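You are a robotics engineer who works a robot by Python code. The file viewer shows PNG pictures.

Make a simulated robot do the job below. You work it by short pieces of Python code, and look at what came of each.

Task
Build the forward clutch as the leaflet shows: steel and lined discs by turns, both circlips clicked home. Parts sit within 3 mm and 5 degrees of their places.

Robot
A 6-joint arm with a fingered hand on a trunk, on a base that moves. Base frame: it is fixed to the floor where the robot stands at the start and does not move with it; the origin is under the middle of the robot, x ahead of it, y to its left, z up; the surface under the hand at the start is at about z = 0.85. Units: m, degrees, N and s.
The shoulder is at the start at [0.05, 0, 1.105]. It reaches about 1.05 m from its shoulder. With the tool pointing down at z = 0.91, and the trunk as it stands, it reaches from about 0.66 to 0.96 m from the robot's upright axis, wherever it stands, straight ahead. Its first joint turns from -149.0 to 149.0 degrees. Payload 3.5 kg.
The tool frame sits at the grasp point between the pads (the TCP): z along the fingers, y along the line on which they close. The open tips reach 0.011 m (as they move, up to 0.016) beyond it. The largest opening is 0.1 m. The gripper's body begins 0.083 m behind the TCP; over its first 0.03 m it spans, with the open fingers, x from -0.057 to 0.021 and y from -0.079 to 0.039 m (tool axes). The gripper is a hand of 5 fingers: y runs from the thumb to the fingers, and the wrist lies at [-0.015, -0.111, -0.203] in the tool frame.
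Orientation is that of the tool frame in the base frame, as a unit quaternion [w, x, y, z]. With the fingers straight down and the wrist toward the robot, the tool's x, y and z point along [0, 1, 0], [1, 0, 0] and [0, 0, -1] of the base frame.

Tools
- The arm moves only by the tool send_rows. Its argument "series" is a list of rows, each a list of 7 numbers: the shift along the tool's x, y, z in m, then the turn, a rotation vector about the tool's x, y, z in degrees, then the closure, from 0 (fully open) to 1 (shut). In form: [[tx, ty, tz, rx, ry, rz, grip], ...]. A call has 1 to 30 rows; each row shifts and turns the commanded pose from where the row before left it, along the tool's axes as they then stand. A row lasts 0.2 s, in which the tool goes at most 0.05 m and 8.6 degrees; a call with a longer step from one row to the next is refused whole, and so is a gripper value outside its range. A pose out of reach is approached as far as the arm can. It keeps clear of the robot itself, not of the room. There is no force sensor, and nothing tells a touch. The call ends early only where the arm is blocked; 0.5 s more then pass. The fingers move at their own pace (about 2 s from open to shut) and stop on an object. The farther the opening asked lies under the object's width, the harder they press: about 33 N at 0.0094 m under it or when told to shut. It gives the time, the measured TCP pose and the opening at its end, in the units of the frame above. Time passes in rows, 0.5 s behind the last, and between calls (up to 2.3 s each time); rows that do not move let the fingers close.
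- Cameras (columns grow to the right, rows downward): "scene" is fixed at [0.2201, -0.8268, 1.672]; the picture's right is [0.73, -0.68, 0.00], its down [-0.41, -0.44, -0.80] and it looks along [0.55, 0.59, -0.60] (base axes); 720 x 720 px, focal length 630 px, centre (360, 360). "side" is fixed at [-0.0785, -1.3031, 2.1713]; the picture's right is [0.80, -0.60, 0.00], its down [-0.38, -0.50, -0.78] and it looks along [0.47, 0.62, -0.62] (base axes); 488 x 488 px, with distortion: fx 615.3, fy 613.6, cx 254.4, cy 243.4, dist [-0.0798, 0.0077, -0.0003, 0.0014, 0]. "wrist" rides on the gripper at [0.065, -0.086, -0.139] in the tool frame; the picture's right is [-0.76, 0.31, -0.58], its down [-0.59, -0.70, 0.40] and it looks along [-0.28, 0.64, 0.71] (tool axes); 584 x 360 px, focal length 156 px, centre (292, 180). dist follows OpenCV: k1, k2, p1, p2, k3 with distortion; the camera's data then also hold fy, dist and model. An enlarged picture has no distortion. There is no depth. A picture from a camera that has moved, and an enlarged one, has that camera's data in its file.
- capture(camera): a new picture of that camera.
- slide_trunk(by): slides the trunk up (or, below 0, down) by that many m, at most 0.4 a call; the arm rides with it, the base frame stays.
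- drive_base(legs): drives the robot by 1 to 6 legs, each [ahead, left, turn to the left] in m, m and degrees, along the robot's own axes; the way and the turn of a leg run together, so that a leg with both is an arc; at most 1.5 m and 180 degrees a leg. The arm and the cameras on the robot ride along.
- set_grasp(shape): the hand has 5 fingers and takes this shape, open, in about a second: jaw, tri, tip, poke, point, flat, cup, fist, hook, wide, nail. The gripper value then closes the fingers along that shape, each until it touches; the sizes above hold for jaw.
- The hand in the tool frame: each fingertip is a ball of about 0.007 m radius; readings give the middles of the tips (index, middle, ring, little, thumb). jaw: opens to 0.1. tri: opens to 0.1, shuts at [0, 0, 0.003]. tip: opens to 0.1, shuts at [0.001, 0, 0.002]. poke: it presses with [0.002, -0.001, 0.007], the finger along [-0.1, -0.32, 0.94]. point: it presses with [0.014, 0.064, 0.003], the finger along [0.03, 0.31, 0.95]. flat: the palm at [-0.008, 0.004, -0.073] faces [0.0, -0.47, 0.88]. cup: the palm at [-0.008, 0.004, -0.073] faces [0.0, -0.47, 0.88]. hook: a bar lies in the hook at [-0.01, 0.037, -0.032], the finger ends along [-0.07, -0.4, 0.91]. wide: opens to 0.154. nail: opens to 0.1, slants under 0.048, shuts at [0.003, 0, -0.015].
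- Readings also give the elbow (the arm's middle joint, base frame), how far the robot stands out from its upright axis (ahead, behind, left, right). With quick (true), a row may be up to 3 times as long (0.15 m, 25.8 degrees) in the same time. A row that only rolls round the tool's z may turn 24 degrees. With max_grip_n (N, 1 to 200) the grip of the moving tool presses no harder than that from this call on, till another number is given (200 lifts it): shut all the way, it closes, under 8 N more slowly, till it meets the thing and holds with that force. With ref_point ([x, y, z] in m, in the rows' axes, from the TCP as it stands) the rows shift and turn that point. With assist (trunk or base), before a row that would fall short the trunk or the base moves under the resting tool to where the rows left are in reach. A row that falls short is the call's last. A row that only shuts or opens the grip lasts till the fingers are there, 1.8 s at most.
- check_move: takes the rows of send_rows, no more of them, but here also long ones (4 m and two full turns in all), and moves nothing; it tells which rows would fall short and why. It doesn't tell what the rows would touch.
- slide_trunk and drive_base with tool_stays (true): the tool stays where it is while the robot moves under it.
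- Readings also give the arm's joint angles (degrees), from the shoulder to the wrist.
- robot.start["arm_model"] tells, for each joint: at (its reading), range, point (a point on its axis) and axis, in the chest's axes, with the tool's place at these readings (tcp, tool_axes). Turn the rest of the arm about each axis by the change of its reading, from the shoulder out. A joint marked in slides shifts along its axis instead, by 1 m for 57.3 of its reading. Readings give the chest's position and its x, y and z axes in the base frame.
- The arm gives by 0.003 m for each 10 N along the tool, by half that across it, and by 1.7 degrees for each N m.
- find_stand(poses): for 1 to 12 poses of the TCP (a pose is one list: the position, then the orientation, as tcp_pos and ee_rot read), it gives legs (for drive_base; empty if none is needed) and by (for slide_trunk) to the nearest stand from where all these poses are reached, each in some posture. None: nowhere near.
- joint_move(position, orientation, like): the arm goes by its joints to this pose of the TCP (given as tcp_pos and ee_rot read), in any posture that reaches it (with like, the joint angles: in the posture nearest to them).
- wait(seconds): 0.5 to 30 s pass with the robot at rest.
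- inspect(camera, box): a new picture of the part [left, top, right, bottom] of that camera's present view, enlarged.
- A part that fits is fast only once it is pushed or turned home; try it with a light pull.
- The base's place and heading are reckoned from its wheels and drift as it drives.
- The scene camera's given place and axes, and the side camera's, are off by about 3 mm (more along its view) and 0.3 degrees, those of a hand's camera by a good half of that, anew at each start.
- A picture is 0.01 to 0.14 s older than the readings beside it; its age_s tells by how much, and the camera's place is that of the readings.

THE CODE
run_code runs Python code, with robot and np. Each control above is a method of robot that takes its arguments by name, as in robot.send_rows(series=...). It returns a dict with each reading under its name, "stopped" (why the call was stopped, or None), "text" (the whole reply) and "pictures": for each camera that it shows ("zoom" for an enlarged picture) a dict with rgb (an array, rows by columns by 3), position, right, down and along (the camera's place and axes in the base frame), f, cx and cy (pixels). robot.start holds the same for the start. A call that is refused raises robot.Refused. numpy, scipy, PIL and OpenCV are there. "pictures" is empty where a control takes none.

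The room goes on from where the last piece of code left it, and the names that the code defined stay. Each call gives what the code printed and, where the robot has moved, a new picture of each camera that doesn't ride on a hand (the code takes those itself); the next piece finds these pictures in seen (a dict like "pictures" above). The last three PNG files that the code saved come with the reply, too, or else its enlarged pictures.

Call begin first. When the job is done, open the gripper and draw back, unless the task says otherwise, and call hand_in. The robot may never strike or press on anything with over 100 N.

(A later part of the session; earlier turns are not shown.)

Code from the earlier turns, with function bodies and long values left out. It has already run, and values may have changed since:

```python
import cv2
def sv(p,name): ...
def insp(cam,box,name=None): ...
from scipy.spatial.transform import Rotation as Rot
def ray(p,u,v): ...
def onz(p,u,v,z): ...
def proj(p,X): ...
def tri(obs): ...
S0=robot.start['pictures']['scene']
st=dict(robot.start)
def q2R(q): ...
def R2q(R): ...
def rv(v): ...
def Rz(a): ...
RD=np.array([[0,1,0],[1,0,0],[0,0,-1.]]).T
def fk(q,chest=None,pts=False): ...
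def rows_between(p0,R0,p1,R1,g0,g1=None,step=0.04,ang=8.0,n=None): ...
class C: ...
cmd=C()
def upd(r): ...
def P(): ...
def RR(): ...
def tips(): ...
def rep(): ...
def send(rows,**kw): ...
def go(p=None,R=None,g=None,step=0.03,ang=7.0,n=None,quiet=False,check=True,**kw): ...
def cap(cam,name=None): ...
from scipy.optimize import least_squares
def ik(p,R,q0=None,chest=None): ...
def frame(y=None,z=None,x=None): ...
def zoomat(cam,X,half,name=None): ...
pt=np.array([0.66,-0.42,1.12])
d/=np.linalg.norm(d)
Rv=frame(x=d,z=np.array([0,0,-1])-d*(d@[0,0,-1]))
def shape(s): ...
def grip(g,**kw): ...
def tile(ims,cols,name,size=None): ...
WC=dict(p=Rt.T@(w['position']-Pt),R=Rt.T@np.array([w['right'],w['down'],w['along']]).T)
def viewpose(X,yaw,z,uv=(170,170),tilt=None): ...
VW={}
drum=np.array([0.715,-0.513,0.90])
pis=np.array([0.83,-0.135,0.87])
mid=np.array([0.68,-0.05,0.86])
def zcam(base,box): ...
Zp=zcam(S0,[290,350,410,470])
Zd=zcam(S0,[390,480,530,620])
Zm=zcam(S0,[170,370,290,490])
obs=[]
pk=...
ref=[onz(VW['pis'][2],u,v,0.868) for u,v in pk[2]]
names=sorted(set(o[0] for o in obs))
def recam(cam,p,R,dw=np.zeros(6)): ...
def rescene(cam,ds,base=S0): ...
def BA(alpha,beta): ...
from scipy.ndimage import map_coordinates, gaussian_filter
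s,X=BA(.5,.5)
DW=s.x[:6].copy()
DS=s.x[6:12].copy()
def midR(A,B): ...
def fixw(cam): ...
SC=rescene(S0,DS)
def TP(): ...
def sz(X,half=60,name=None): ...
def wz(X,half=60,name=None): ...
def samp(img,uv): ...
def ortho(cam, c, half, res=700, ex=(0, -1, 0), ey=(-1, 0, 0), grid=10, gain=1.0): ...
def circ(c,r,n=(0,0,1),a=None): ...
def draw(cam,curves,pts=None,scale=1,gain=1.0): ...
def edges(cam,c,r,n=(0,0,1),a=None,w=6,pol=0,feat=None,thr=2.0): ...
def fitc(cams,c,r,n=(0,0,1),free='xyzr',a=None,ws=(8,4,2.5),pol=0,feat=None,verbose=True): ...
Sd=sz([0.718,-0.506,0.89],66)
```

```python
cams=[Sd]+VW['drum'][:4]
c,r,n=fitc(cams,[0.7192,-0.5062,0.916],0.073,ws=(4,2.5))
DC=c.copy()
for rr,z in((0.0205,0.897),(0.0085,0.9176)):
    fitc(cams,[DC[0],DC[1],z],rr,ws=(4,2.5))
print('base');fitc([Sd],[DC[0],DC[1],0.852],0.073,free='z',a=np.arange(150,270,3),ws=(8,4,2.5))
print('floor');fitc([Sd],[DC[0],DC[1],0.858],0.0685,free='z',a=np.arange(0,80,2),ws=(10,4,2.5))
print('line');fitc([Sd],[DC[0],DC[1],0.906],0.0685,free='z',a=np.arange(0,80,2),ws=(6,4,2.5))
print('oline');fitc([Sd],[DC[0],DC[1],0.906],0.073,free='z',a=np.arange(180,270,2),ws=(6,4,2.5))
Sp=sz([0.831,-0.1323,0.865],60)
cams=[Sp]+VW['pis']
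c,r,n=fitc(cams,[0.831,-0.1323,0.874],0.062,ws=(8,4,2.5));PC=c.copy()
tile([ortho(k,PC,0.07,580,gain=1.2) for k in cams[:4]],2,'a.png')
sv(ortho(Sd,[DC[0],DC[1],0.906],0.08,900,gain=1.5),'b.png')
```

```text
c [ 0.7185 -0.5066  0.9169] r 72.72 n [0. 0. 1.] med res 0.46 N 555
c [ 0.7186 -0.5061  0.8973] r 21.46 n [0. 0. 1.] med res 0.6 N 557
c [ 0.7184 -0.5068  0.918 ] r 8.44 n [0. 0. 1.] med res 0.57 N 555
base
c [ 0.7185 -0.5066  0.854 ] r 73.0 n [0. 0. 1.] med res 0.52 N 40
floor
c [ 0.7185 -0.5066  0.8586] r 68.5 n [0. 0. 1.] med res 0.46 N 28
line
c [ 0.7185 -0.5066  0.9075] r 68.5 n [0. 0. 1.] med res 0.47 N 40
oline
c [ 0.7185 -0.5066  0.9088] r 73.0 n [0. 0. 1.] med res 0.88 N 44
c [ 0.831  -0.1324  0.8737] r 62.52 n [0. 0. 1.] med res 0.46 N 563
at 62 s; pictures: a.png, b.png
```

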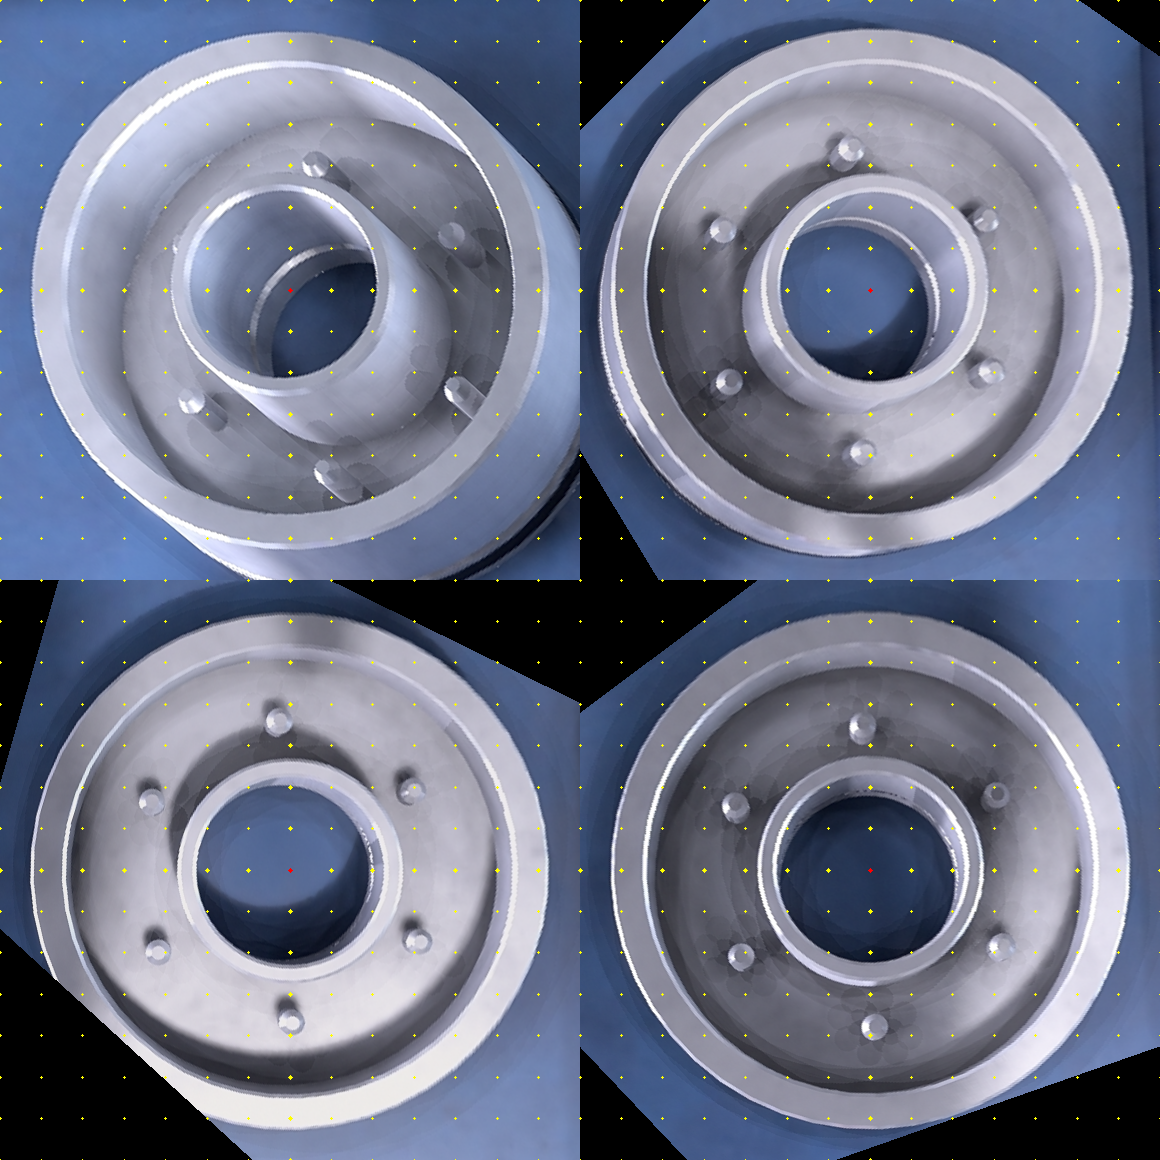

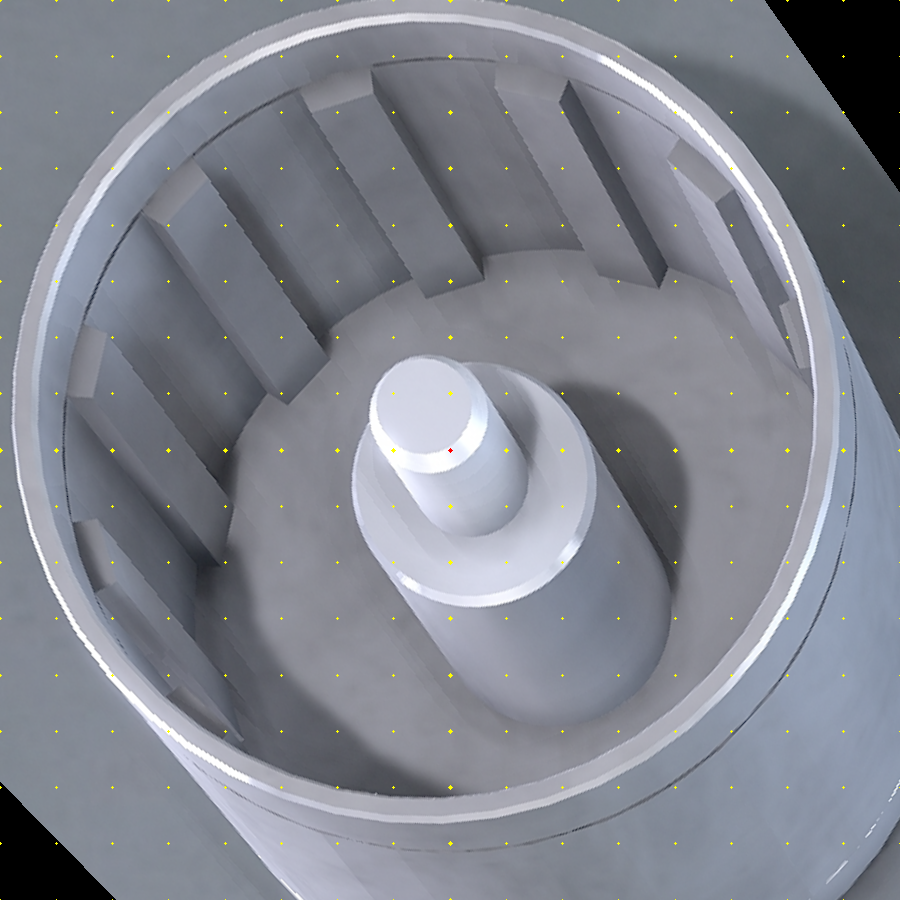

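```python
VW['rk']=[]
go([0.76,-0.12,1.08],Rz(20)@RD)
for p,yaw,X,h in (([0.72,0.10,1.07],0,[0.68,0.18,0.88],90),([0.85,0.10,1.07],0,[0.80,0.18,0.88],90),([0.93,0.18,1.07],0,[0.85,0.26,0.88],90),([0.66,0.04,1.07],-20,[0.68,0.18,0.88],100)):
    R=Rz(yaw)@RD; q,m,c=ik(np.array(p),R)
    if m.min()<0.5: print('skip',q); continue
    go(p,R); upd(robot.wait(seconds=0.5))
    VW['rk'].append(wz(X,h))
tile([draw(k,[],scale=1.3) for k in VW['rk']],2,'a.png')
```

```text
t 63.5 tcp [ 0.7601 -0.1229  1.0824] err mm [ 0.1 -2.9  2.4] rot err [ 0.06 -0.32 -0.21] gap 0.1 q [16.0, 105.9, 0.0, 10.2, 21.4, -75.1, -35.6] trunk [-0.6, 0.11] stop None
t 65.5 tcp [0.7215 0.1001 1.072 ] err mm [1.5 0.1 2. ] rot err [-0.24 -0.08  0.16] gap 0.1 q [-8.6, 106.8, 0.0, 6.3, -5.7, -70.2, 8.6] trunk [-0.6, 0.11] stop None
t 68.1 tcp [0.8512 0.0987 1.073 ] err mm [ 1.2 -1.3  3. ] rot err [-0.16  0.    0.32] gap 0.1 q [-6.9, 104.0, 0.0, 13.4, -4.5, -67.1, 7.0] trunk [-0.6, 0.11] stop None
skip [-12.259  102.1555   0.      18.5557  -8.0921 -65.9727  13.1217]
t 70.6 tcp [0.662  0.0376 1.0716] err mm [ 2.  -2.4  1.6] rot err [ 0.13 -0.19 -0.11] gap 0.1 q [-6.9, 108.6, 0.0, 2.9, -16.3, -75.1, 26.5] trunk [-0.6, 0.11] stop None
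at 71 s; pictures: scene, side, a.png
```

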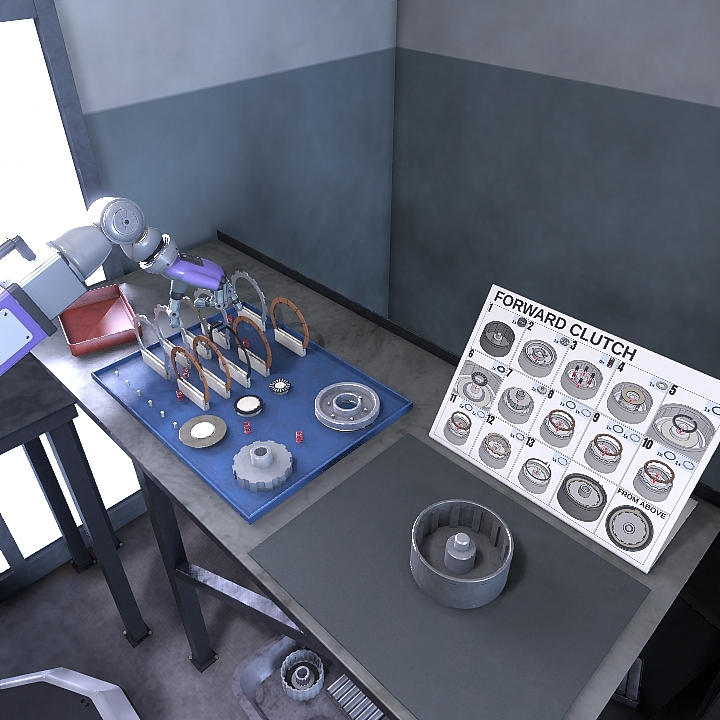

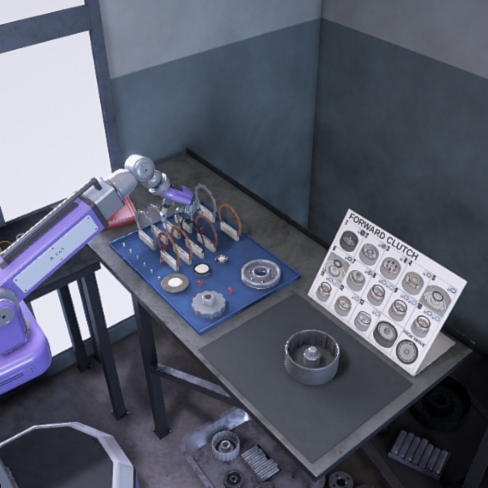

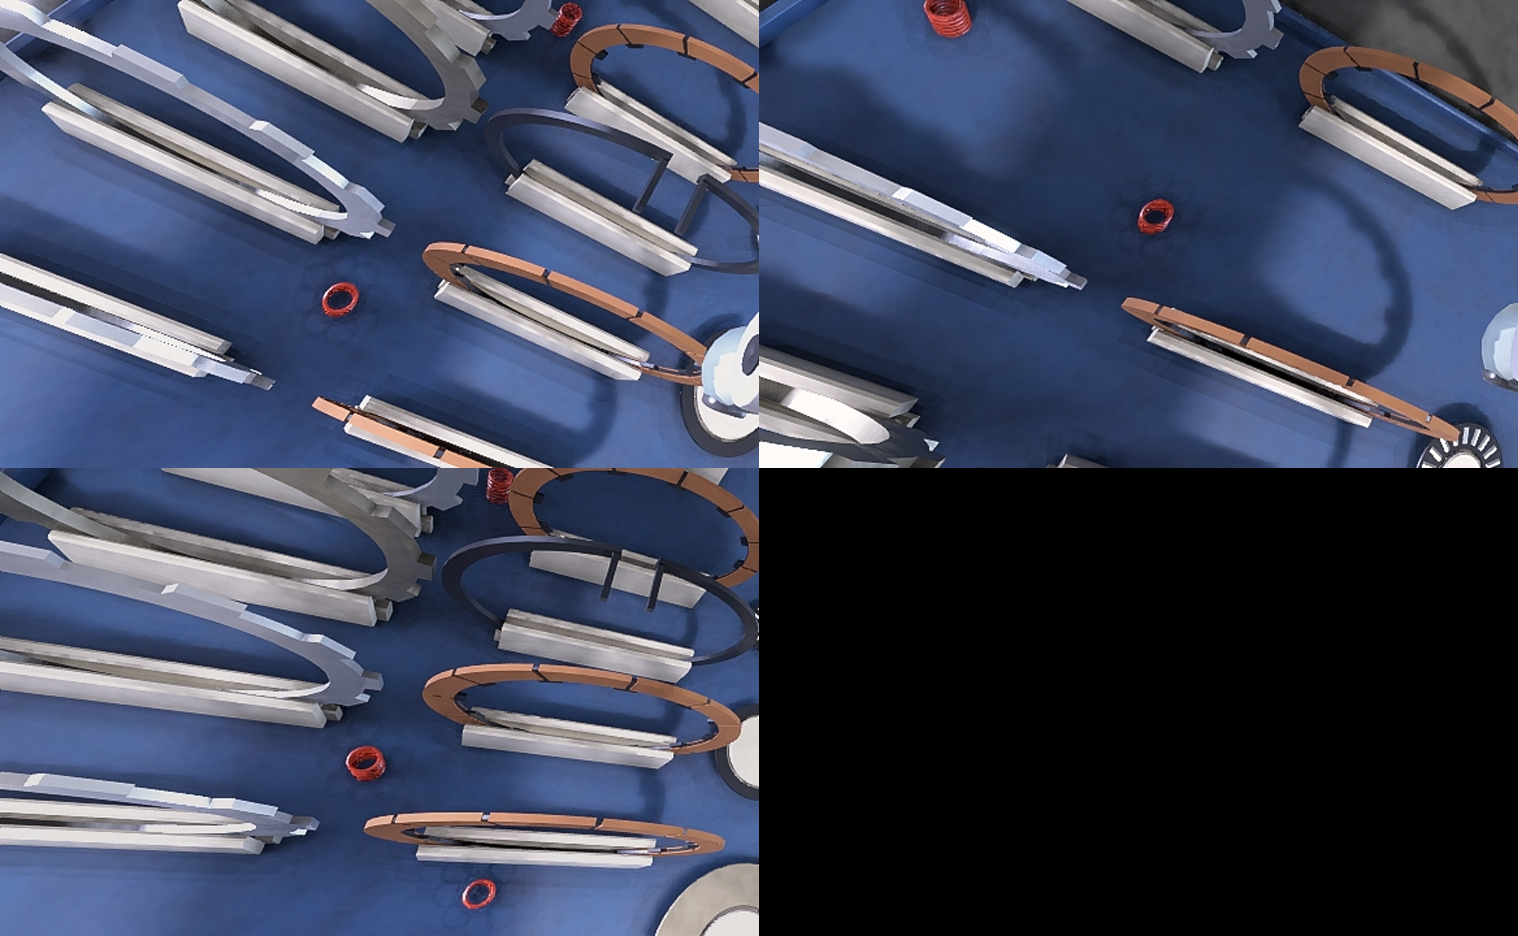

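```python
go([0.70,-0.10,1.08],Rz(-20)@RD); go([0.66,-0.42,1.08],Rz(-45)@RD)
Za=rescene(insp('scene',[120,280,240,400]),DS);Zb=rescene(insp('scene',[200,265,320,385]),DS);Zc=rescene(insp('scene',[150,320,270,440]),DS);Zm=rescene(insp('scene',[175,375,295,495]),DS)
# holder near bottom corners (front plate, right end) and far ends
for n,c,u,v in [('S1',Za,279,598),('S1l',Za,143,490),('S2',Za,405,534),('P',Za,519,475),('S3',Za,637,417),('S3l',Za,494,315),('S4',Zb,375,398),('S4l',Zb,229,305),('L4',Zb,612,549),('L4l',Zb,453,450),('L3',Zb,393,671),('L3l',Zb,238,563),('L2',Za,636,714),('L2l',Za,482,592),('s4',Za,398,578),('s6',Za,659,257),('s5',Zb,278,492)]:
    print(n,onz(c,u,v,0.8525))
red=lambda im: im[...,0].astype(float)-im[...,2]
tile([ortho(Za,[0.72,0.18,0.8525],0.14,700),ortho(VW['rk'][0],[0.72,0.18,0.8525],0.14,700)],2,'a.png')
sv(Zc,'b.png')
```

```text
t 73.2 tcp [ 0.6992 -0.1005  1.0809] err mm [-0.8 -0.5  0.9] rot err [ 0.16 -0.03 -0.04] gap 0.1 q [8.3, 108.3, 0.0, 5.3, -7.3, -71.8, 11.8] trunk [-0.6, 0.11] stop None
t 75.8 tcp [ 0.6612 -0.4225  1.0828] err mm [ 1.2 -2.5  2.8] rot err [ 0.3  -0.12  0.28] gap 0.1 q [34.3, 106.1, 0.0, 10.0, -6.3, -69.6, 10.7] trunk [-0.6, 0.11] stop None
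S1 [0.621  0.1964 0.8525]
S1l [0.6164 0.2856 0.8525]
S2 [0.6718 0.1984 0.8525]
P [0.7201 0.2009 0.8525]
S3 [0.7711 0.2019 0.8525]
S3l [0.7682 0.2958 0.8525]
S4 [0.8719 0.205  0.8525]
S4l [0.8683 0.2983 0.8525]
L4 [0.8773 0.0668 0.8525]
L4l [0.8729 0.1567 0.8525]
L3 [0.7769 0.0633 0.8525]
L3l [0.7733 0.1527 0.8525]
L2 [0.6769 0.0594 0.8525]
L2l [0.6742 0.1511 0.8525]
s4 [0.6569 0.178  0.8525]
s6 [0.8368 0.2864 0.8525]
s5 [0.8092 0.1793 0.8525]
at 76 s; pictures: scene, side, a.png, b.png
```

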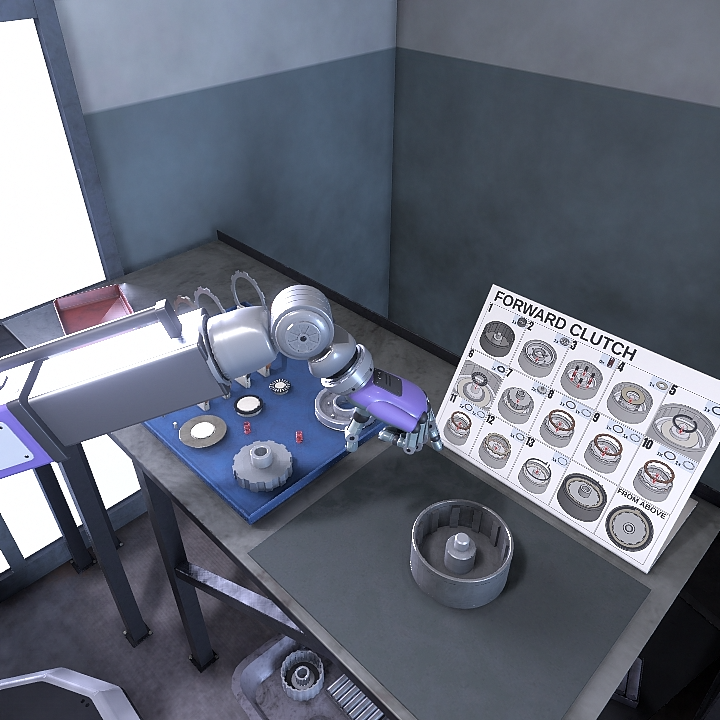

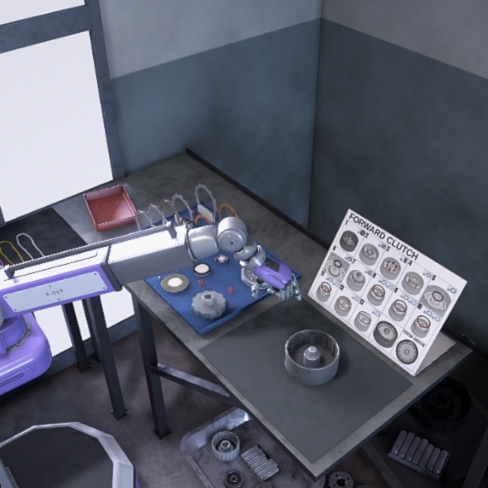

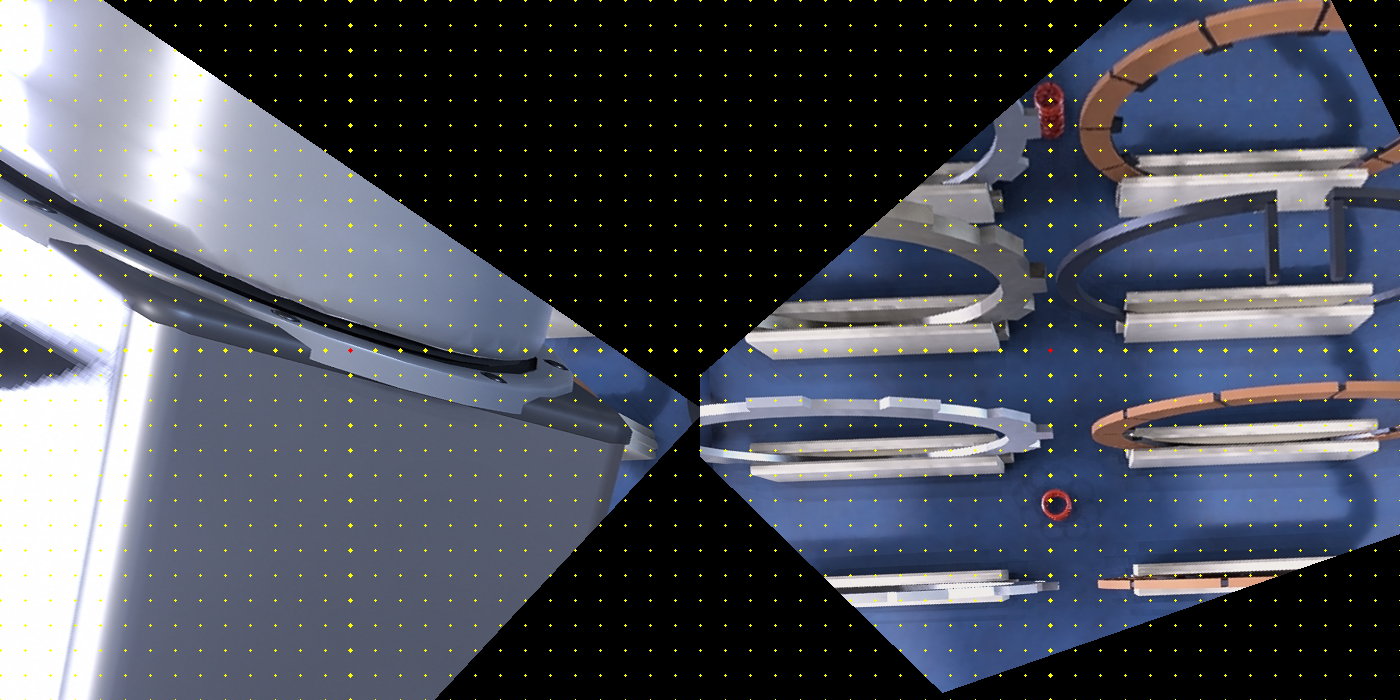

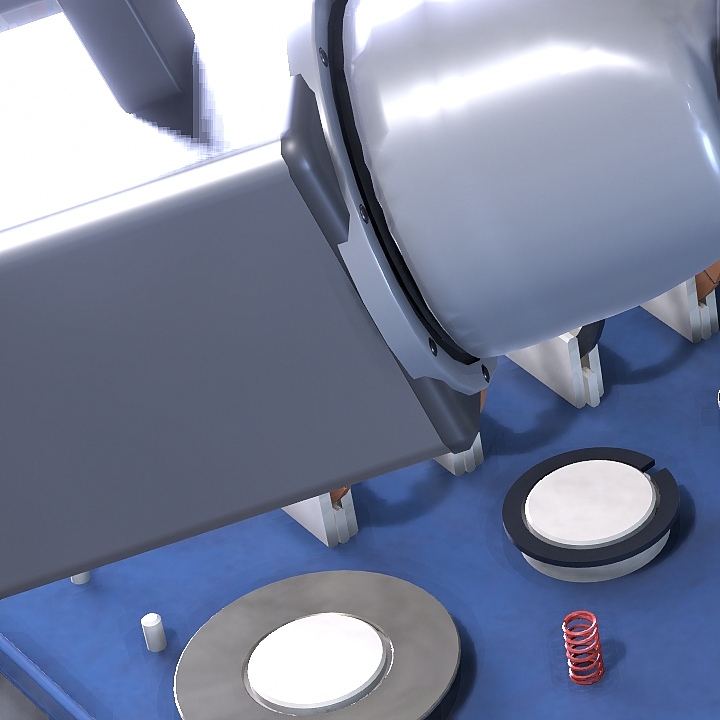

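```python
PARK=(np.array([0.60,-0.62,1.0]),Rz(-45)@RD)
go(*PARK)
Za=rescene(insp('scene',[120,280,240,400]),DS);Zb=rescene(insp('scene',[200,265,320,385]),DS);Zc=rescene(insp('scene',[150,320,270,440]),DS);Zm=rescene(insp('scene',[175,375,295,495]),DS)
TA=2.0
nx=Rz(TA)@np.array([1,0,0.]); ny=Rz(TA)@np.array([0,1,0.])
RING={}
for n,x,y in(('L1',0.631,0.106),('L2',0.681,0.108),('CL',0.731,0.11),('L3',0.781,0.1115),('L4',0.881,0.115),('S1',0.626,0.243),('S2',0.676,0.245),('PP',0.726,0.247),('S3',0.776,0.248),('S4',0.876,0.252)):
    RING[n]=np.array([x,y,0.922])
ims=[]
for n,c in(('L1',Zc),('L4',Zb),('S1',Za),('S4',Zb),('CL',Zc),('PP',Za)):
    ims.append(ortho(c,RING[n]-nx*0.0015,0.08,560,ex=-ny,ey=(0,0,-1)))
tile(ims,3,'a.png')
```

```text
t 78.7 tcp [ 0.6016 -0.6218  1.0024] err mm [ 1.6 -1.8  2.4] rot err [ 0.19 -0.17 -0.33] gap 0.1 q [50.1, 98.0, 0.0, 14.1, 3.6, -61.1, -5.6] trunk [-0.6, 0.11] stop None
at 79 s; pictures: scene, side, a.png
```

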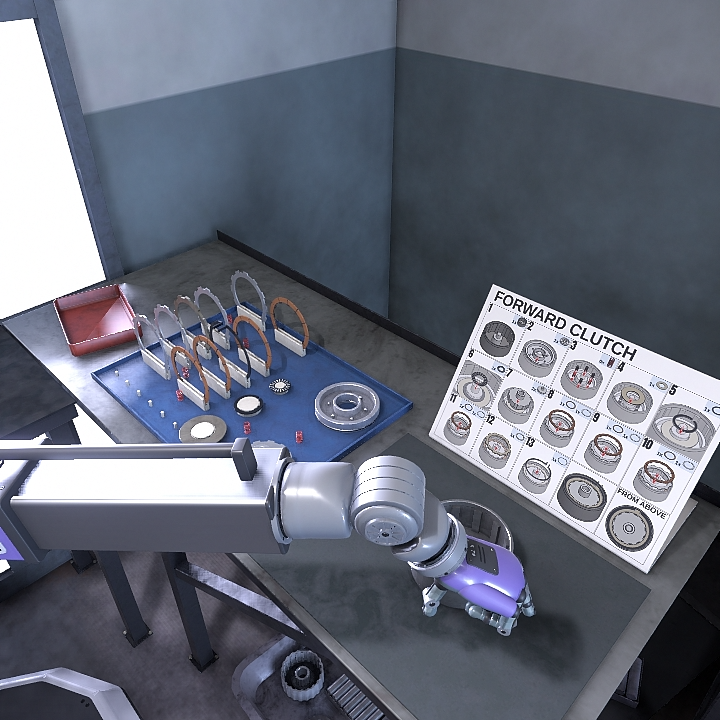

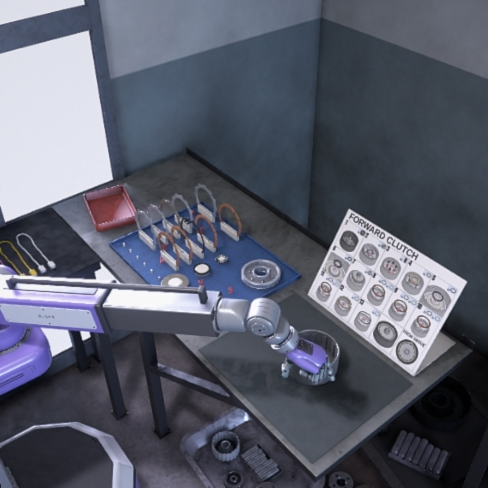

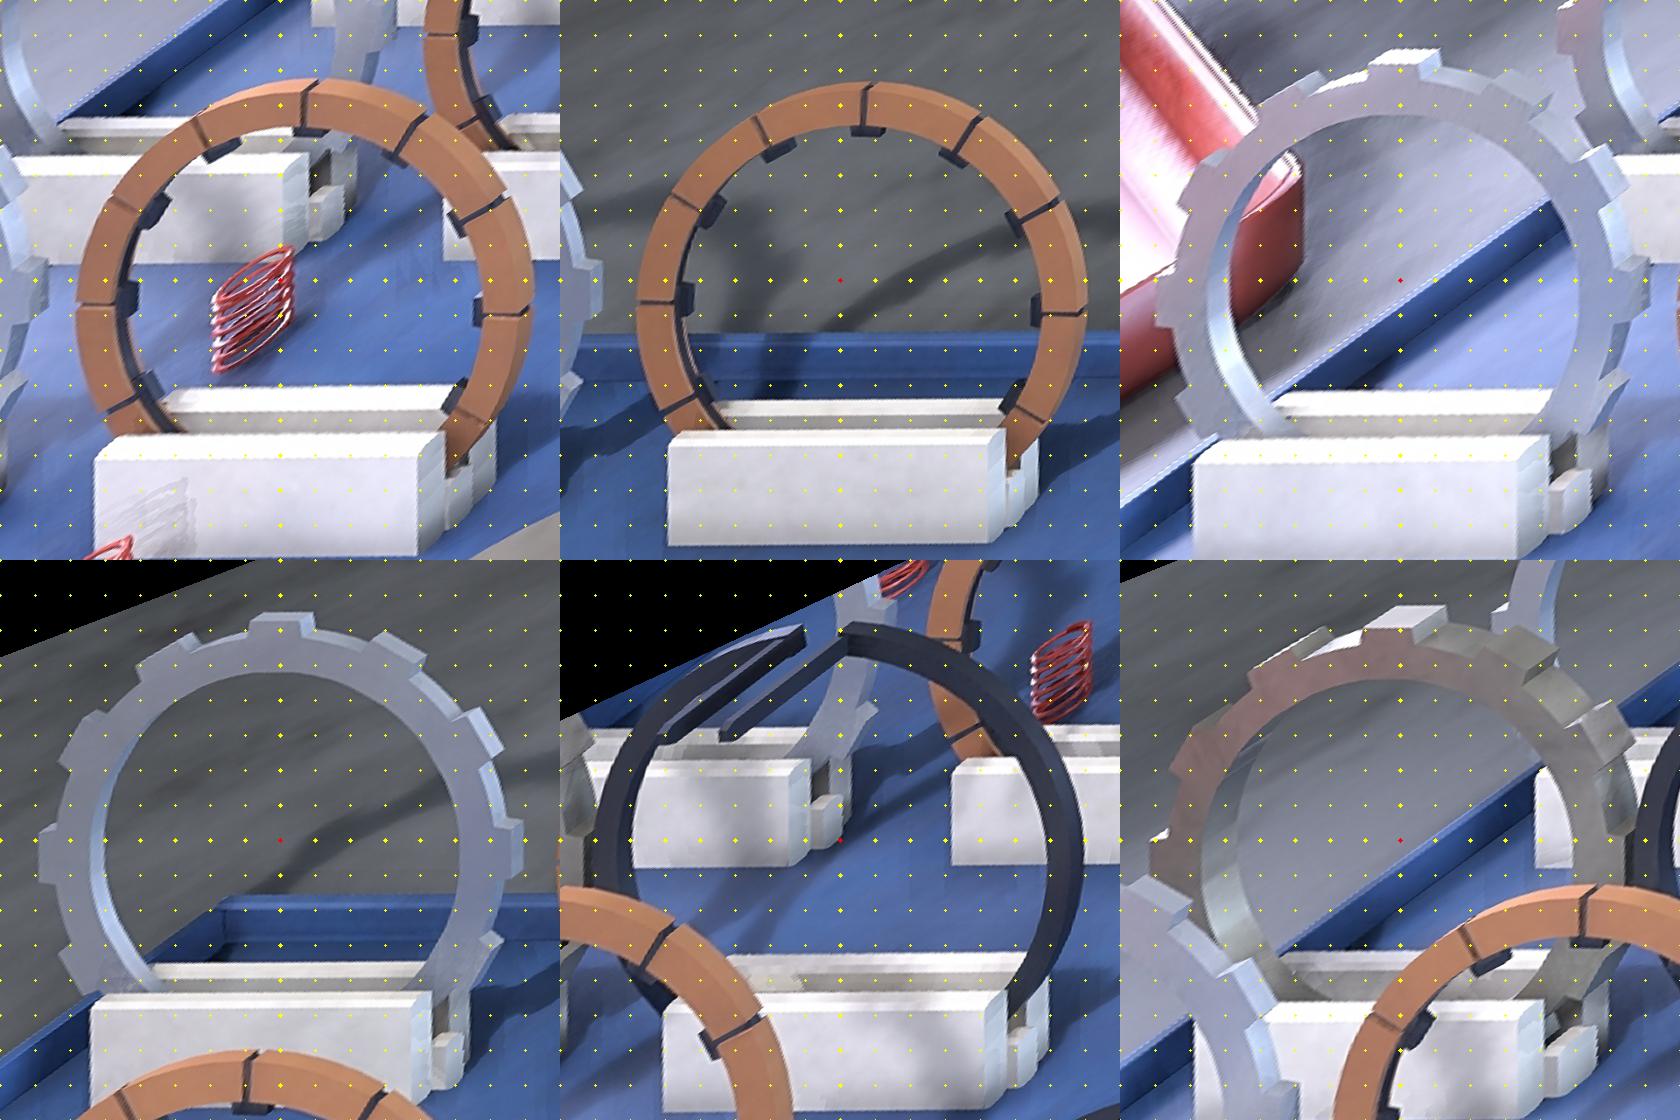

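```python
def snap(half=75,off=(0,-0.01,-0.06)):
    p,R=TP();z=sz(p+R@np.array(off),half);z['tp']=p;z['tR']=R;z['ft']=np.array(st['fingertips']);return z
def toolortho(z,axis,val,c=(0,-0.01,-0.06),half=0.09,res=800):
    R=z['tR'];c=np.array(c,float)
    if axis=='x': c[0]=val;ex,ey=R[:,1],R[:,2]
    else: c[1]=val;ex,ey=R[:,0],R[:,2]
    return ortho(z,z['tp']+R@c,half,res,ex,ey)
go([0.62,-0.5,1.08],Rz(-45)@RD)
go(pt,Rv); grip(0.8)
HV={}
HV['tip','x']=snap()
Ry=frame(y=-d,z=np.array([0,0,-1])-d*(d@[0,0,-1]));print(ik(pt,Ry))
for yaw in(-80,-100,-120): print(ik(np.array([0.62,-0.42,1.12]),Rz(yaw)@RD))
go([0.62,-0.42,1.12],Rz(-110)@RD); HV['tip','b']=snap()
go([0.62,-0.42,1.12],Rz(0)@RD);
Rf=frame(y=d,z=np.array([0,0,-1])-d*(d@[0,0,-1]));print(ik(pt,Rf))
go(pt,Rf); HV['tip','f']=snap()
sv(toolortho(HV['tip','x'],'x',0),'a.png');sv(toolortho(HV['tip','b'],'y',0.033),'b.png');sv(toolortho(HV['tip','f'],'y',-0.02),'c.png')
print(HV['tip','x']['ft'])
```

```text
t 80.2 tcp [ 0.6189 -0.5019  1.0819] err mm [-1.1 -1.9  1.9] rot err [-0.06 -0.15 -0.33] gap 0.1 q [42.1, 105.6, 0.0, 10.9, -1.9, -68.6, 3.3] trunk [-0.6, 0.11] stop None
t 82.8 tcp [ 0.6591 -0.4215  1.1212] err mm [-0.9 -1.5  1.2] rot err [0.12 0.15 0.27] gap 0.1 q [22.1, 104.6, 0.0, 12.6, -48.9, -80.9, 7.3] trunk [-0.6, 0.11] stop None
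(array([  18.7233,   96.3683,    0.    ,   18.8097,  -81.7375, -119.1099,   88.492 ]), array([128.2767,  41.6317,   0.1903,  82.2625,  -4.1099,  83.508 ]), np.float64(2.0028361589034207e-29))
(array([ 30.1046, 109.4423,   0.    ,  10.1324, -27.6297, -84.2039,  46.4662]), array([116.8954,  28.5577,   8.8676, 136.3703,  30.7961, 125.5338]), np.float64(2.663898313968216e-30))
(array([ 28.0018, 108.5757,   0.    ,  11.824 , -35.1104, -94.4136,  64.7409]), array([118.9982,  29.4243,   7.176 , 128.8896,  20.5864, 107.2591]), np.float64(2.674912498491131e-30))
(array([  27.1245,  107.6284,    0.    ,   13.8718,  -38.7037, -105.6388,   81.415 ]), array([119.8755,  30.3716,   5.1282, 125.2963,   9.3612,  90.585 ]), np.float64(3.137295170711093e-30))
t 87.6 tcp [ 0.6191 -0.423   1.1196] err mm [-0.9 -3.  -0.4] rot err [-0.04 -0.23  0.19] gap 0.0203 q [27.9, 108.2, 0.0, 12.9, -37.2, -99.5, 72.8] trunk [-0.6, 0.11] stop None
t 91.6 tcp [ 0.6191 -0.4239  1.1217] err mm [-0.9 -3.9  1.7] rot err [0.08 0.24 0.16] gap 0.0203 q [43.7, 109.2, 0.0, 10.9, 24.8, -81.6, -41.3] trunk [-0.6, 0.11] stop None
(array([  30.5288,  107.3762,    0.    ,   18.6083,   -5.8348, -108.8493,  -75.1051]), array([116.4712,  30.6238,   0.3917, 158.1652,   6.1507,  96.8949]), np.float64(1.8206297163986726e-29))
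would fall short: row 5, 6, 7, 8, 9 (row 5: the arm would meet the robot's body; short by 0.005 m and 7.0 degrees; no clear posture reaches the last pose from here; it does with the base 0.0 m ahead and -0.45 to the left; it does with the tool turned by [3.0, -26.0, 14.0] degrees about the base axes; with assist the robot looks for a place from which the rows are in reach)
fingertips at the last pose, as now bent (base frame): [[0.667, -0.414, 1.108], [0.675, -0.419, 1.154], [0.686, -0.429, 1.164], [0.698, -0.432, 1.169], [0.649, -0.432, 1.132]]
Traceback (most recent call last):
  File "code21", line 18, in <module>
    go(pt,Rf); HV['tip','f']=snap()
    ~~^^^^^^^
  File "code8", line 29, in go
    if 'every row is in reach' not in t: print(t); raise RuntimeError('reach')
                                                   ^^^^^^^^^^^^^^^^^^^^^^^^^^^
RuntimeError: reach
at 92 s; pictures: scene, side, 159_zoom.png, 162_zoom.png
```

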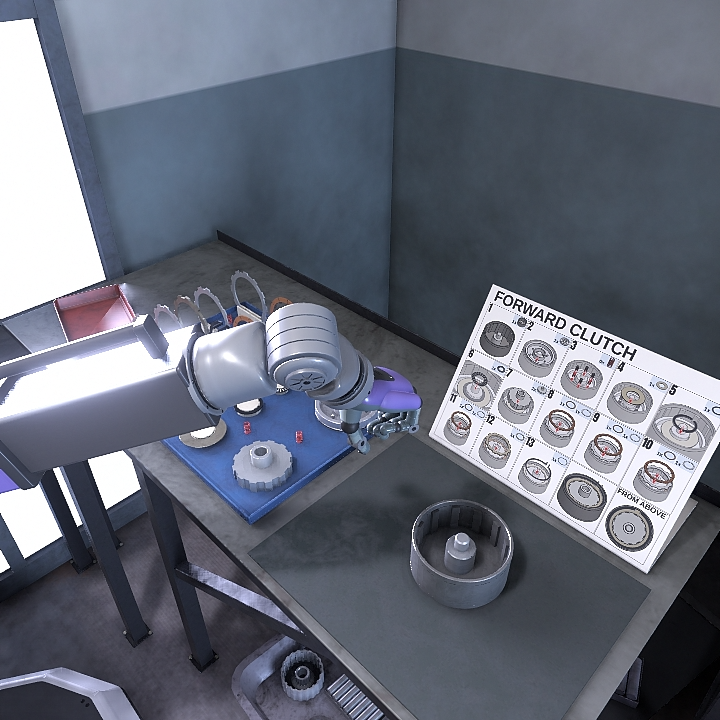

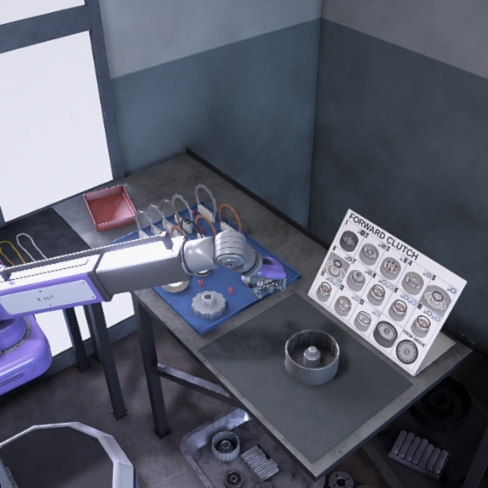

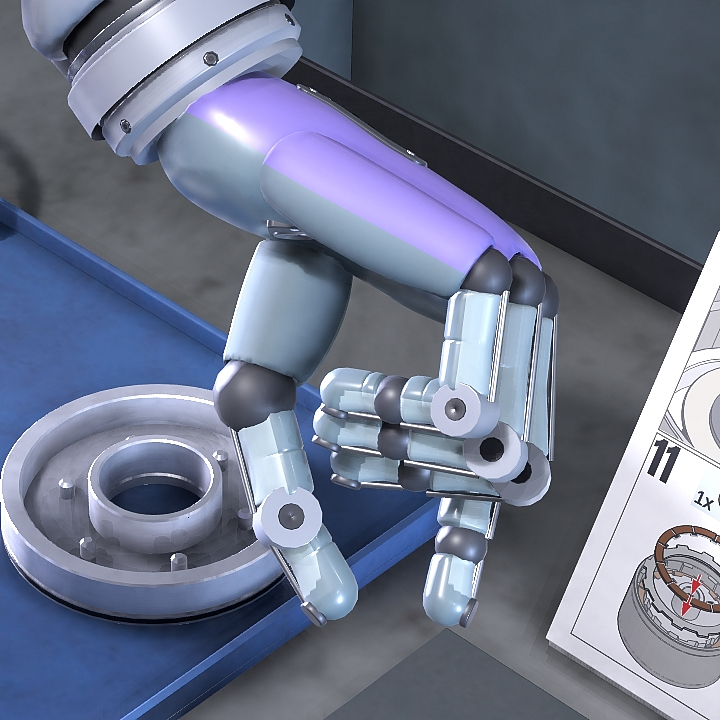

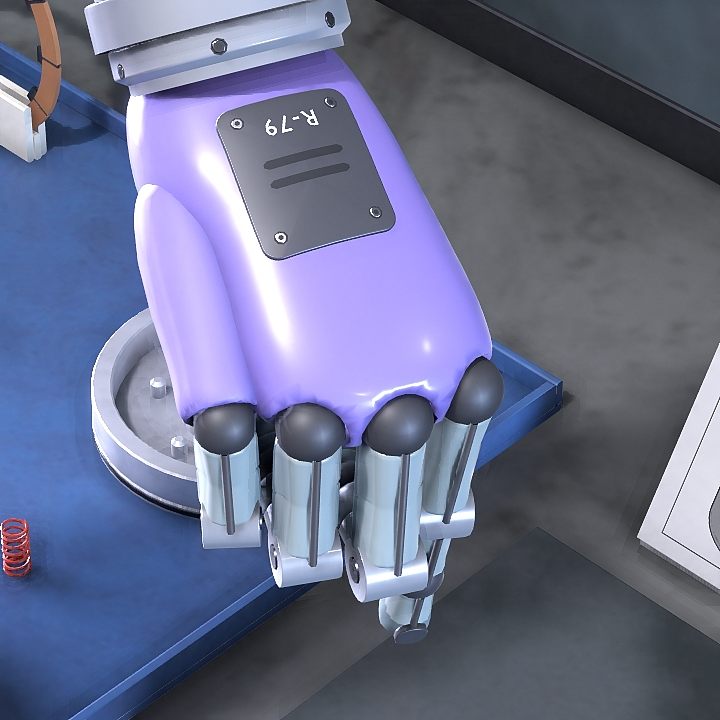

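```python
def intool(z):
    q=dict(z);R=z['tR'];q['position']=R.T@(z['position']-z['tp'])
    for k in('right','down','along'): q[k]=R.T@z[k]
    return q
A=intool(HV['tip','x']);B=intool(HV['tip','b'])
for n,a,b in(('lMCP',(487,272),(224,430)),('rMCP',(522,283),(311,432)),('mMCP',(537,292),(400,425)),('iMCP',(520,280),(474,390)),('lPIP',(466,412),(231,522)),('rPIP',(498,452),(307,558)),('mPIP',(522,478),(388,572)),('iDIP',(461,540),(420,575)),('itip',(448,603),(403,615)),('flange',(185,75),(220,10))):
    X,e=tri([(A,*a),(B,*b)]);print(n,(X*1000).round(1),(np.array(e)*1000).round(1))
def onx(cam,u,v,x):
    o,d=ray(cam,u,v);return o+d*(x-o[0])/d[0]
for n,a,x in(('tCMC',(310,255),-0.003),('tMCP',(255,395),0),('tIP',(287,518),0),('ttip',(330,595),0),('lDIP',(392,397),-0.037),('rDIP',(392,440),-0.025),('mDIP',(412,470),-0.009),('itip',(448,603),0.002),('palm1',(210,150),-0.015),('palm2',(350,210),-0.015)):
    print(n,(onx(A,*a,x)*1000).round(1))
print(HV['tip','x']['ft']*1000, HV['tip','b']['ft']*1000, 'mm/px',np.linalg.norm(A['position'])/A['f']*1000)
tile([draw(A,[HV['tip','x']['ft']]),draw(B,[HV['tip','b']['ft']])],2,'a.png')
```

```text
lMCP [-48.9  21.2 -79.5] [0.2 0.2]
rMCP [-30.5  30.5 -79.3] [0.3 0.3]
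mMCP [-10.2  35.7 -79. ] [0. 0.]
iMCP [  9.6  33.1 -82.9] [1.6 1.6]
lPIP [-45.9  17.  -44.4] [0.4 0.4]
rPIP [-30.1  26.3 -35.1] [0. 0.]
mPIP [-11.5  33.5 -29.5] [0.1 0.1]
iDIP [  3.5  19.5 -11.8] [1.2 1.2]
itip [ 0.6 16.3  4.9] [0.8 0.8]
flange [ -14.4  -61.9 -134.6] [2.2 2.2]
tCMC [ -3.  -25.2 -87. ]
tMCP [  0.  -38.3 -48.8]
tIP [  0.  -28.2 -16.2]
ttip [  0.  -15.8   3.7]
lDIP [-37.   -1.6 -47.7]
rDIP [-25.   -1.1 -37.2]
mDIP [ -9.    4.6 -30.3]
itip [ 2.  15.8  4.3]
palm1 [ -15.   -52.8 -112.8]
palm2 [-15.  -14.8 -98.2]
[[  0.8  15.1   2.8]
 [ -8.  -11.9 -31.5]
 [-23.1 -16.5 -41.1]
 [-33.  -15.2 -48.6]
 [  0.1 -18.1   2.4]] [[  1.   16.    3.4]
 [ -8.  -11.9 -31.5]
 [-23.1 -16.5 -41.1]
 [-33.  -15.2 -48.6]
 [  0.1 -18.1   2.4]] mm/px 0.2689800309028261
at 92 s; pictures: a.png
```

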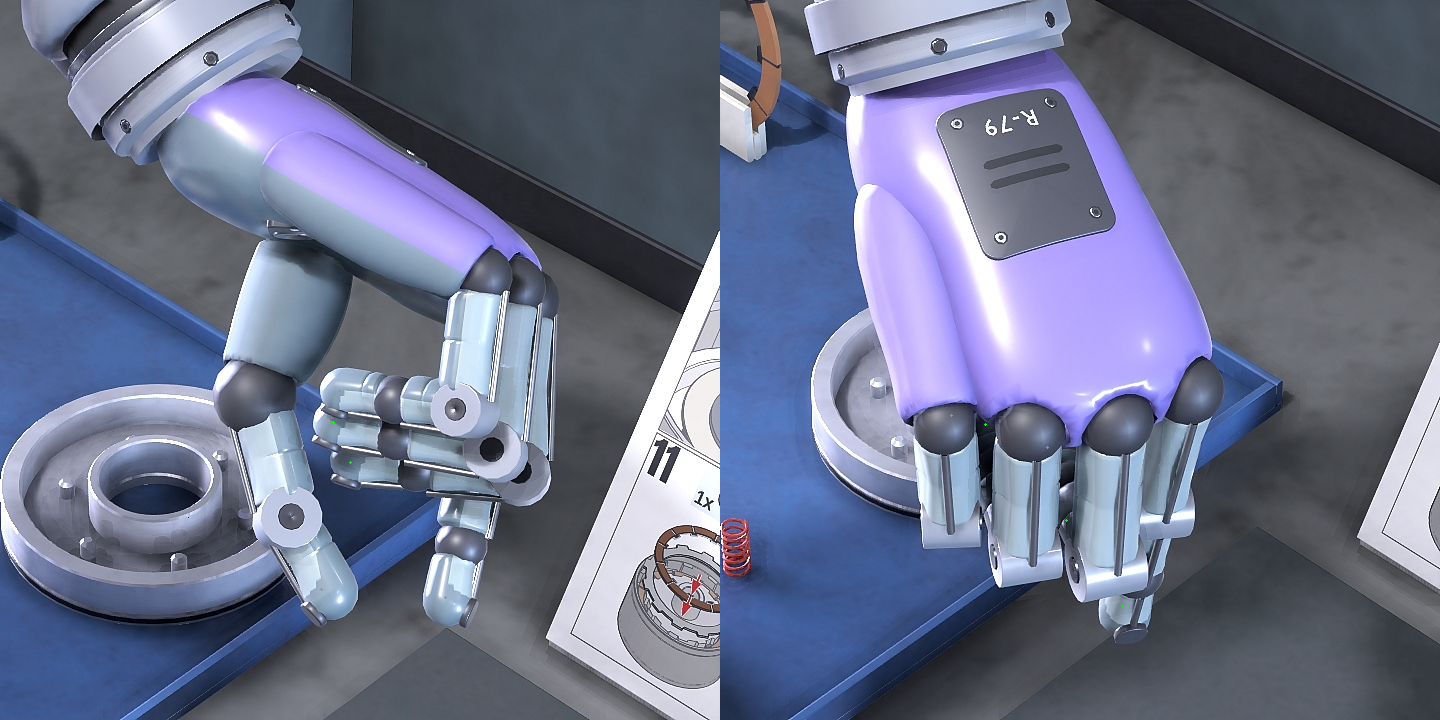

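```python
rk=VW['rk']
# springs: top centres, picked in wrist views (scale 1.3) and scene zooms
def T(o): X,e=tri(o); print(X.round(4),(np.array(e)*1000).round(1)); return X
SP={}
SP[4]=T([(rk[0],339/1.3,300/1.3),(rk[2],365/1.3,(759-468)/1.3),(Za,390,534)])
SP[5]=T([(rk[1],(1157-759)/1.3,214/1.3),(Zb,272,447)])
SP[6]=T([(rk[1],(946-759)/1.3,8/1.3),(Za,655,212)])
SP[3]=T([(rk[2],478/1.3,(894-468)/1.3),(Za,356,671)])
Zm0=rescene(zcam(S0,[170,370,290,490]),DS);Zp0=rescene(Zp,DS)
SP[2]=T([(VW['mid'][0],264,196),(VW['mid'][1],249,181),(Zm0,461,321)])
SP[1]=T([(VW['mid'][0],414,203),(VW['mid'][1],367,268),(Zp0,53,496),(VW['pis'][0],538,317)])
for c,u,v in((Zm0,467,375),(Zp0,58,549),(Za,398,578),(Zb,278,492)): print('bottom',onz(c,u,v,0.8525))
print('ret');RET=fitc([VW['mid'][0],VW['mid'][1],Zm],[0.583,-0.007,0.865],0.044,ws=(14,8,4,2.5))
print('clip');CLP=fitc([VW['mid'][0],VW['mid'][1],Zm,Zc],[0.692,0.0,0.868],0.029,ws=(8,4,2.5))
print('brg');BRG=fitc([VW['mid'][0],VW['mid'][1],Zm],[0.777,0.009,0.863],0.021,ws=(6,4,2.5))
ims=[]
for c,cs in((RET[0],(Zm,VW['mid'][1])),(CLP[0],(Zc,VW['mid'][1])),(BRG[0],(Zm,VW['mid'][1]))):
    ims+=[ortho(k,c,0.05,500) for k in cs]
tile(ims[::2]+ims[1::2],3,'a.png')
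```

```text
[0.6569 0.1766 0.8728] [0.6 0.6 0.1]
[0.8095 0.1797 0.8725] [0. 0.]
[0.838  0.2873 0.8724] [0.5 0.5]
[0.6106 0.12   0.872 ] [0.1 0.1]
[ 0.6545 -0.0496  0.874 ] [0.5 0.4 0.3]
[ 0.7093 -0.1356  0.8748] [0.9 1.1 0.3 0.7]
bottom [ 0.653  -0.0506  0.8525]
bottom [ 0.709  -0.1358  0.8525]
bottom [0.6569 0.178  0.8525]
bottom [0.8092 0.1793 0.8525]
ret
c [0.5894 0.0011 0.8623] r 43.58 n [0. 0. 1.] med res 0.56 N 293
clip
c [0.6955 0.0058 0.8614] r 29.55 n [0. 0. 1.] med res 0.74 N 440
brg
c [0.7752 0.0073 0.8643] r 20.02 n [0. 0. 1.] med res 0.82 N 340
at 92 s; pictures: a.png
```

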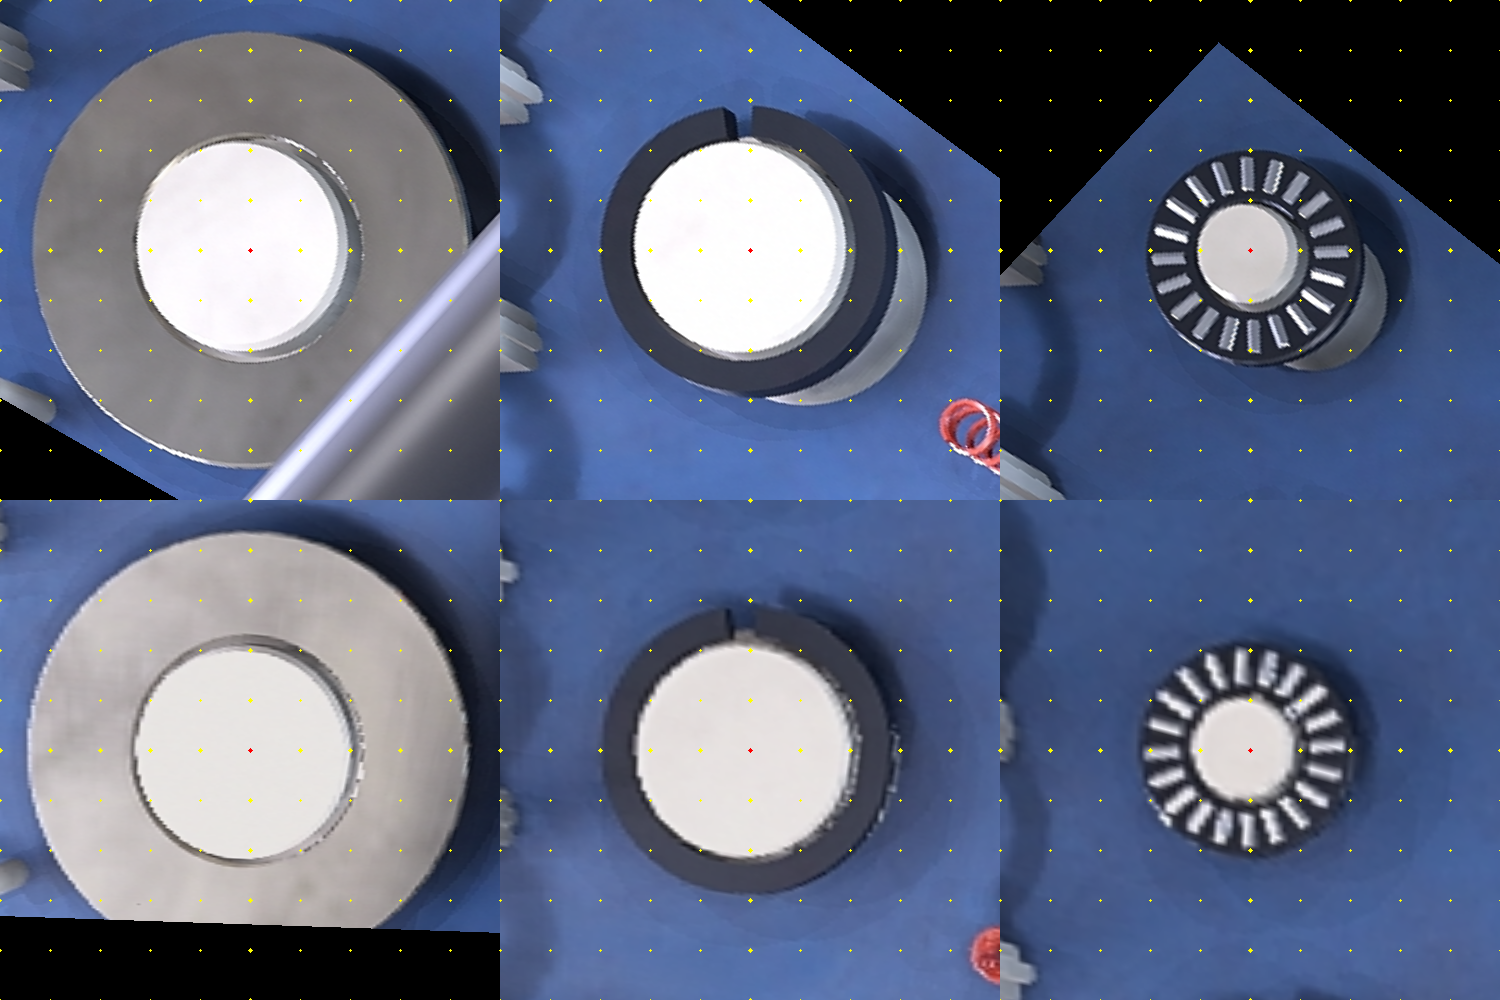

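```python
for n in RING:
    if n[0]=='L': RING[n]=RING[n]+[0,-0.004,-0.006]
    else: RING[n]=RING[n]+[0,0.001,-0.003]
org=lambda p: p[...,0]-p[...,2]
up=np.arange(-15,196,3)
RF={}
for n,cams in(('L1',[Zc,rk[0],rk[2]]),('L2',[Zc,rk[0],rk[2]]),('L3',[Zb,rk[0],rk[1],rk[2]]),('L4',[Zb,rk[1]])):
    print(n,end=' ');RF[n]=fitc(cams,RING[n],0.0625,n=nx,free='xyzr',a=up,ws=(16,10,5,3),feat=org,pol=-1)
for n,cams in(('S1',[Za,rk[0],rk[2]]),('S2',[Za,rk[0],rk[2]]),('PP',[Za,rk[0],rk[2]]),('S3',[Za,rk[0],rk[1]]),('S4',[Zb,rk[1]])):
    print(n,end=' ');RF[n]=fitc(cams,RING[n],0.0525,n=nx,free='xyz',a=up,ws=(10,5,3))
print('CL',end=' ');RF['CL']=fitc([Zc,rk[0],rk[2]],RING['CL'],0.068,n=nx,free='xyzr',a=up,ws=(12,6,3),pol=1)
cur=[circ(c,r,n) for c,r,n in RF.values()]
tile([draw(Za,cur),draw(Zb,cur),draw(rk[0],cur,scale=1.23),draw(rk[2],cur,scale=1.23)],2,'a.png')
```

```text
L1 c [0.6319 0.1009 0.9074] r 68.18 n [0.999 0.035 0.   ] med res 0.7 N 124
L2 c [0.6815 0.1011 0.9146] r 62.62 n [0.999 0.035 0.   ] med res 0.5 N 178
L3 c [0.7812 0.1049 0.9145] r 62.86 n [0.999 0.035 0.   ] med res 0.42 N 183
L4 c [0.881  0.1087 0.9143] r 63.18 n [0.999 0.035 0.   ] med res 0.29 N 110
S1 c [0.6265 0.2497 0.9133] r 52.5 n [0.999 0.035 0.   ] med res 0.59 N 117
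S2 c [0.6736 0.2434 0.9188] r 52.5 n [0.999 0.035 0.   ] med res 0.68 N 156
PP c [0.7219 0.2449 0.9193] r 52.5 n [0.999 0.035 0.   ] med res 0.68 N 125
S3 c [0.777  0.2544 0.9143] r 52.5 n [0.999 0.035 0.   ] med res 0.55 N 102
S4 c [0.8737 0.2519 0.9183] r 52.5 n [0.999 0.035 0.   ] med res 0.24 N 77
CL c [0.7263 0.1044 0.9188] r 70.34 n [0.999 0.035 0.   ] med res 0.62 N 122
at 92 s; pictures: a.png
```

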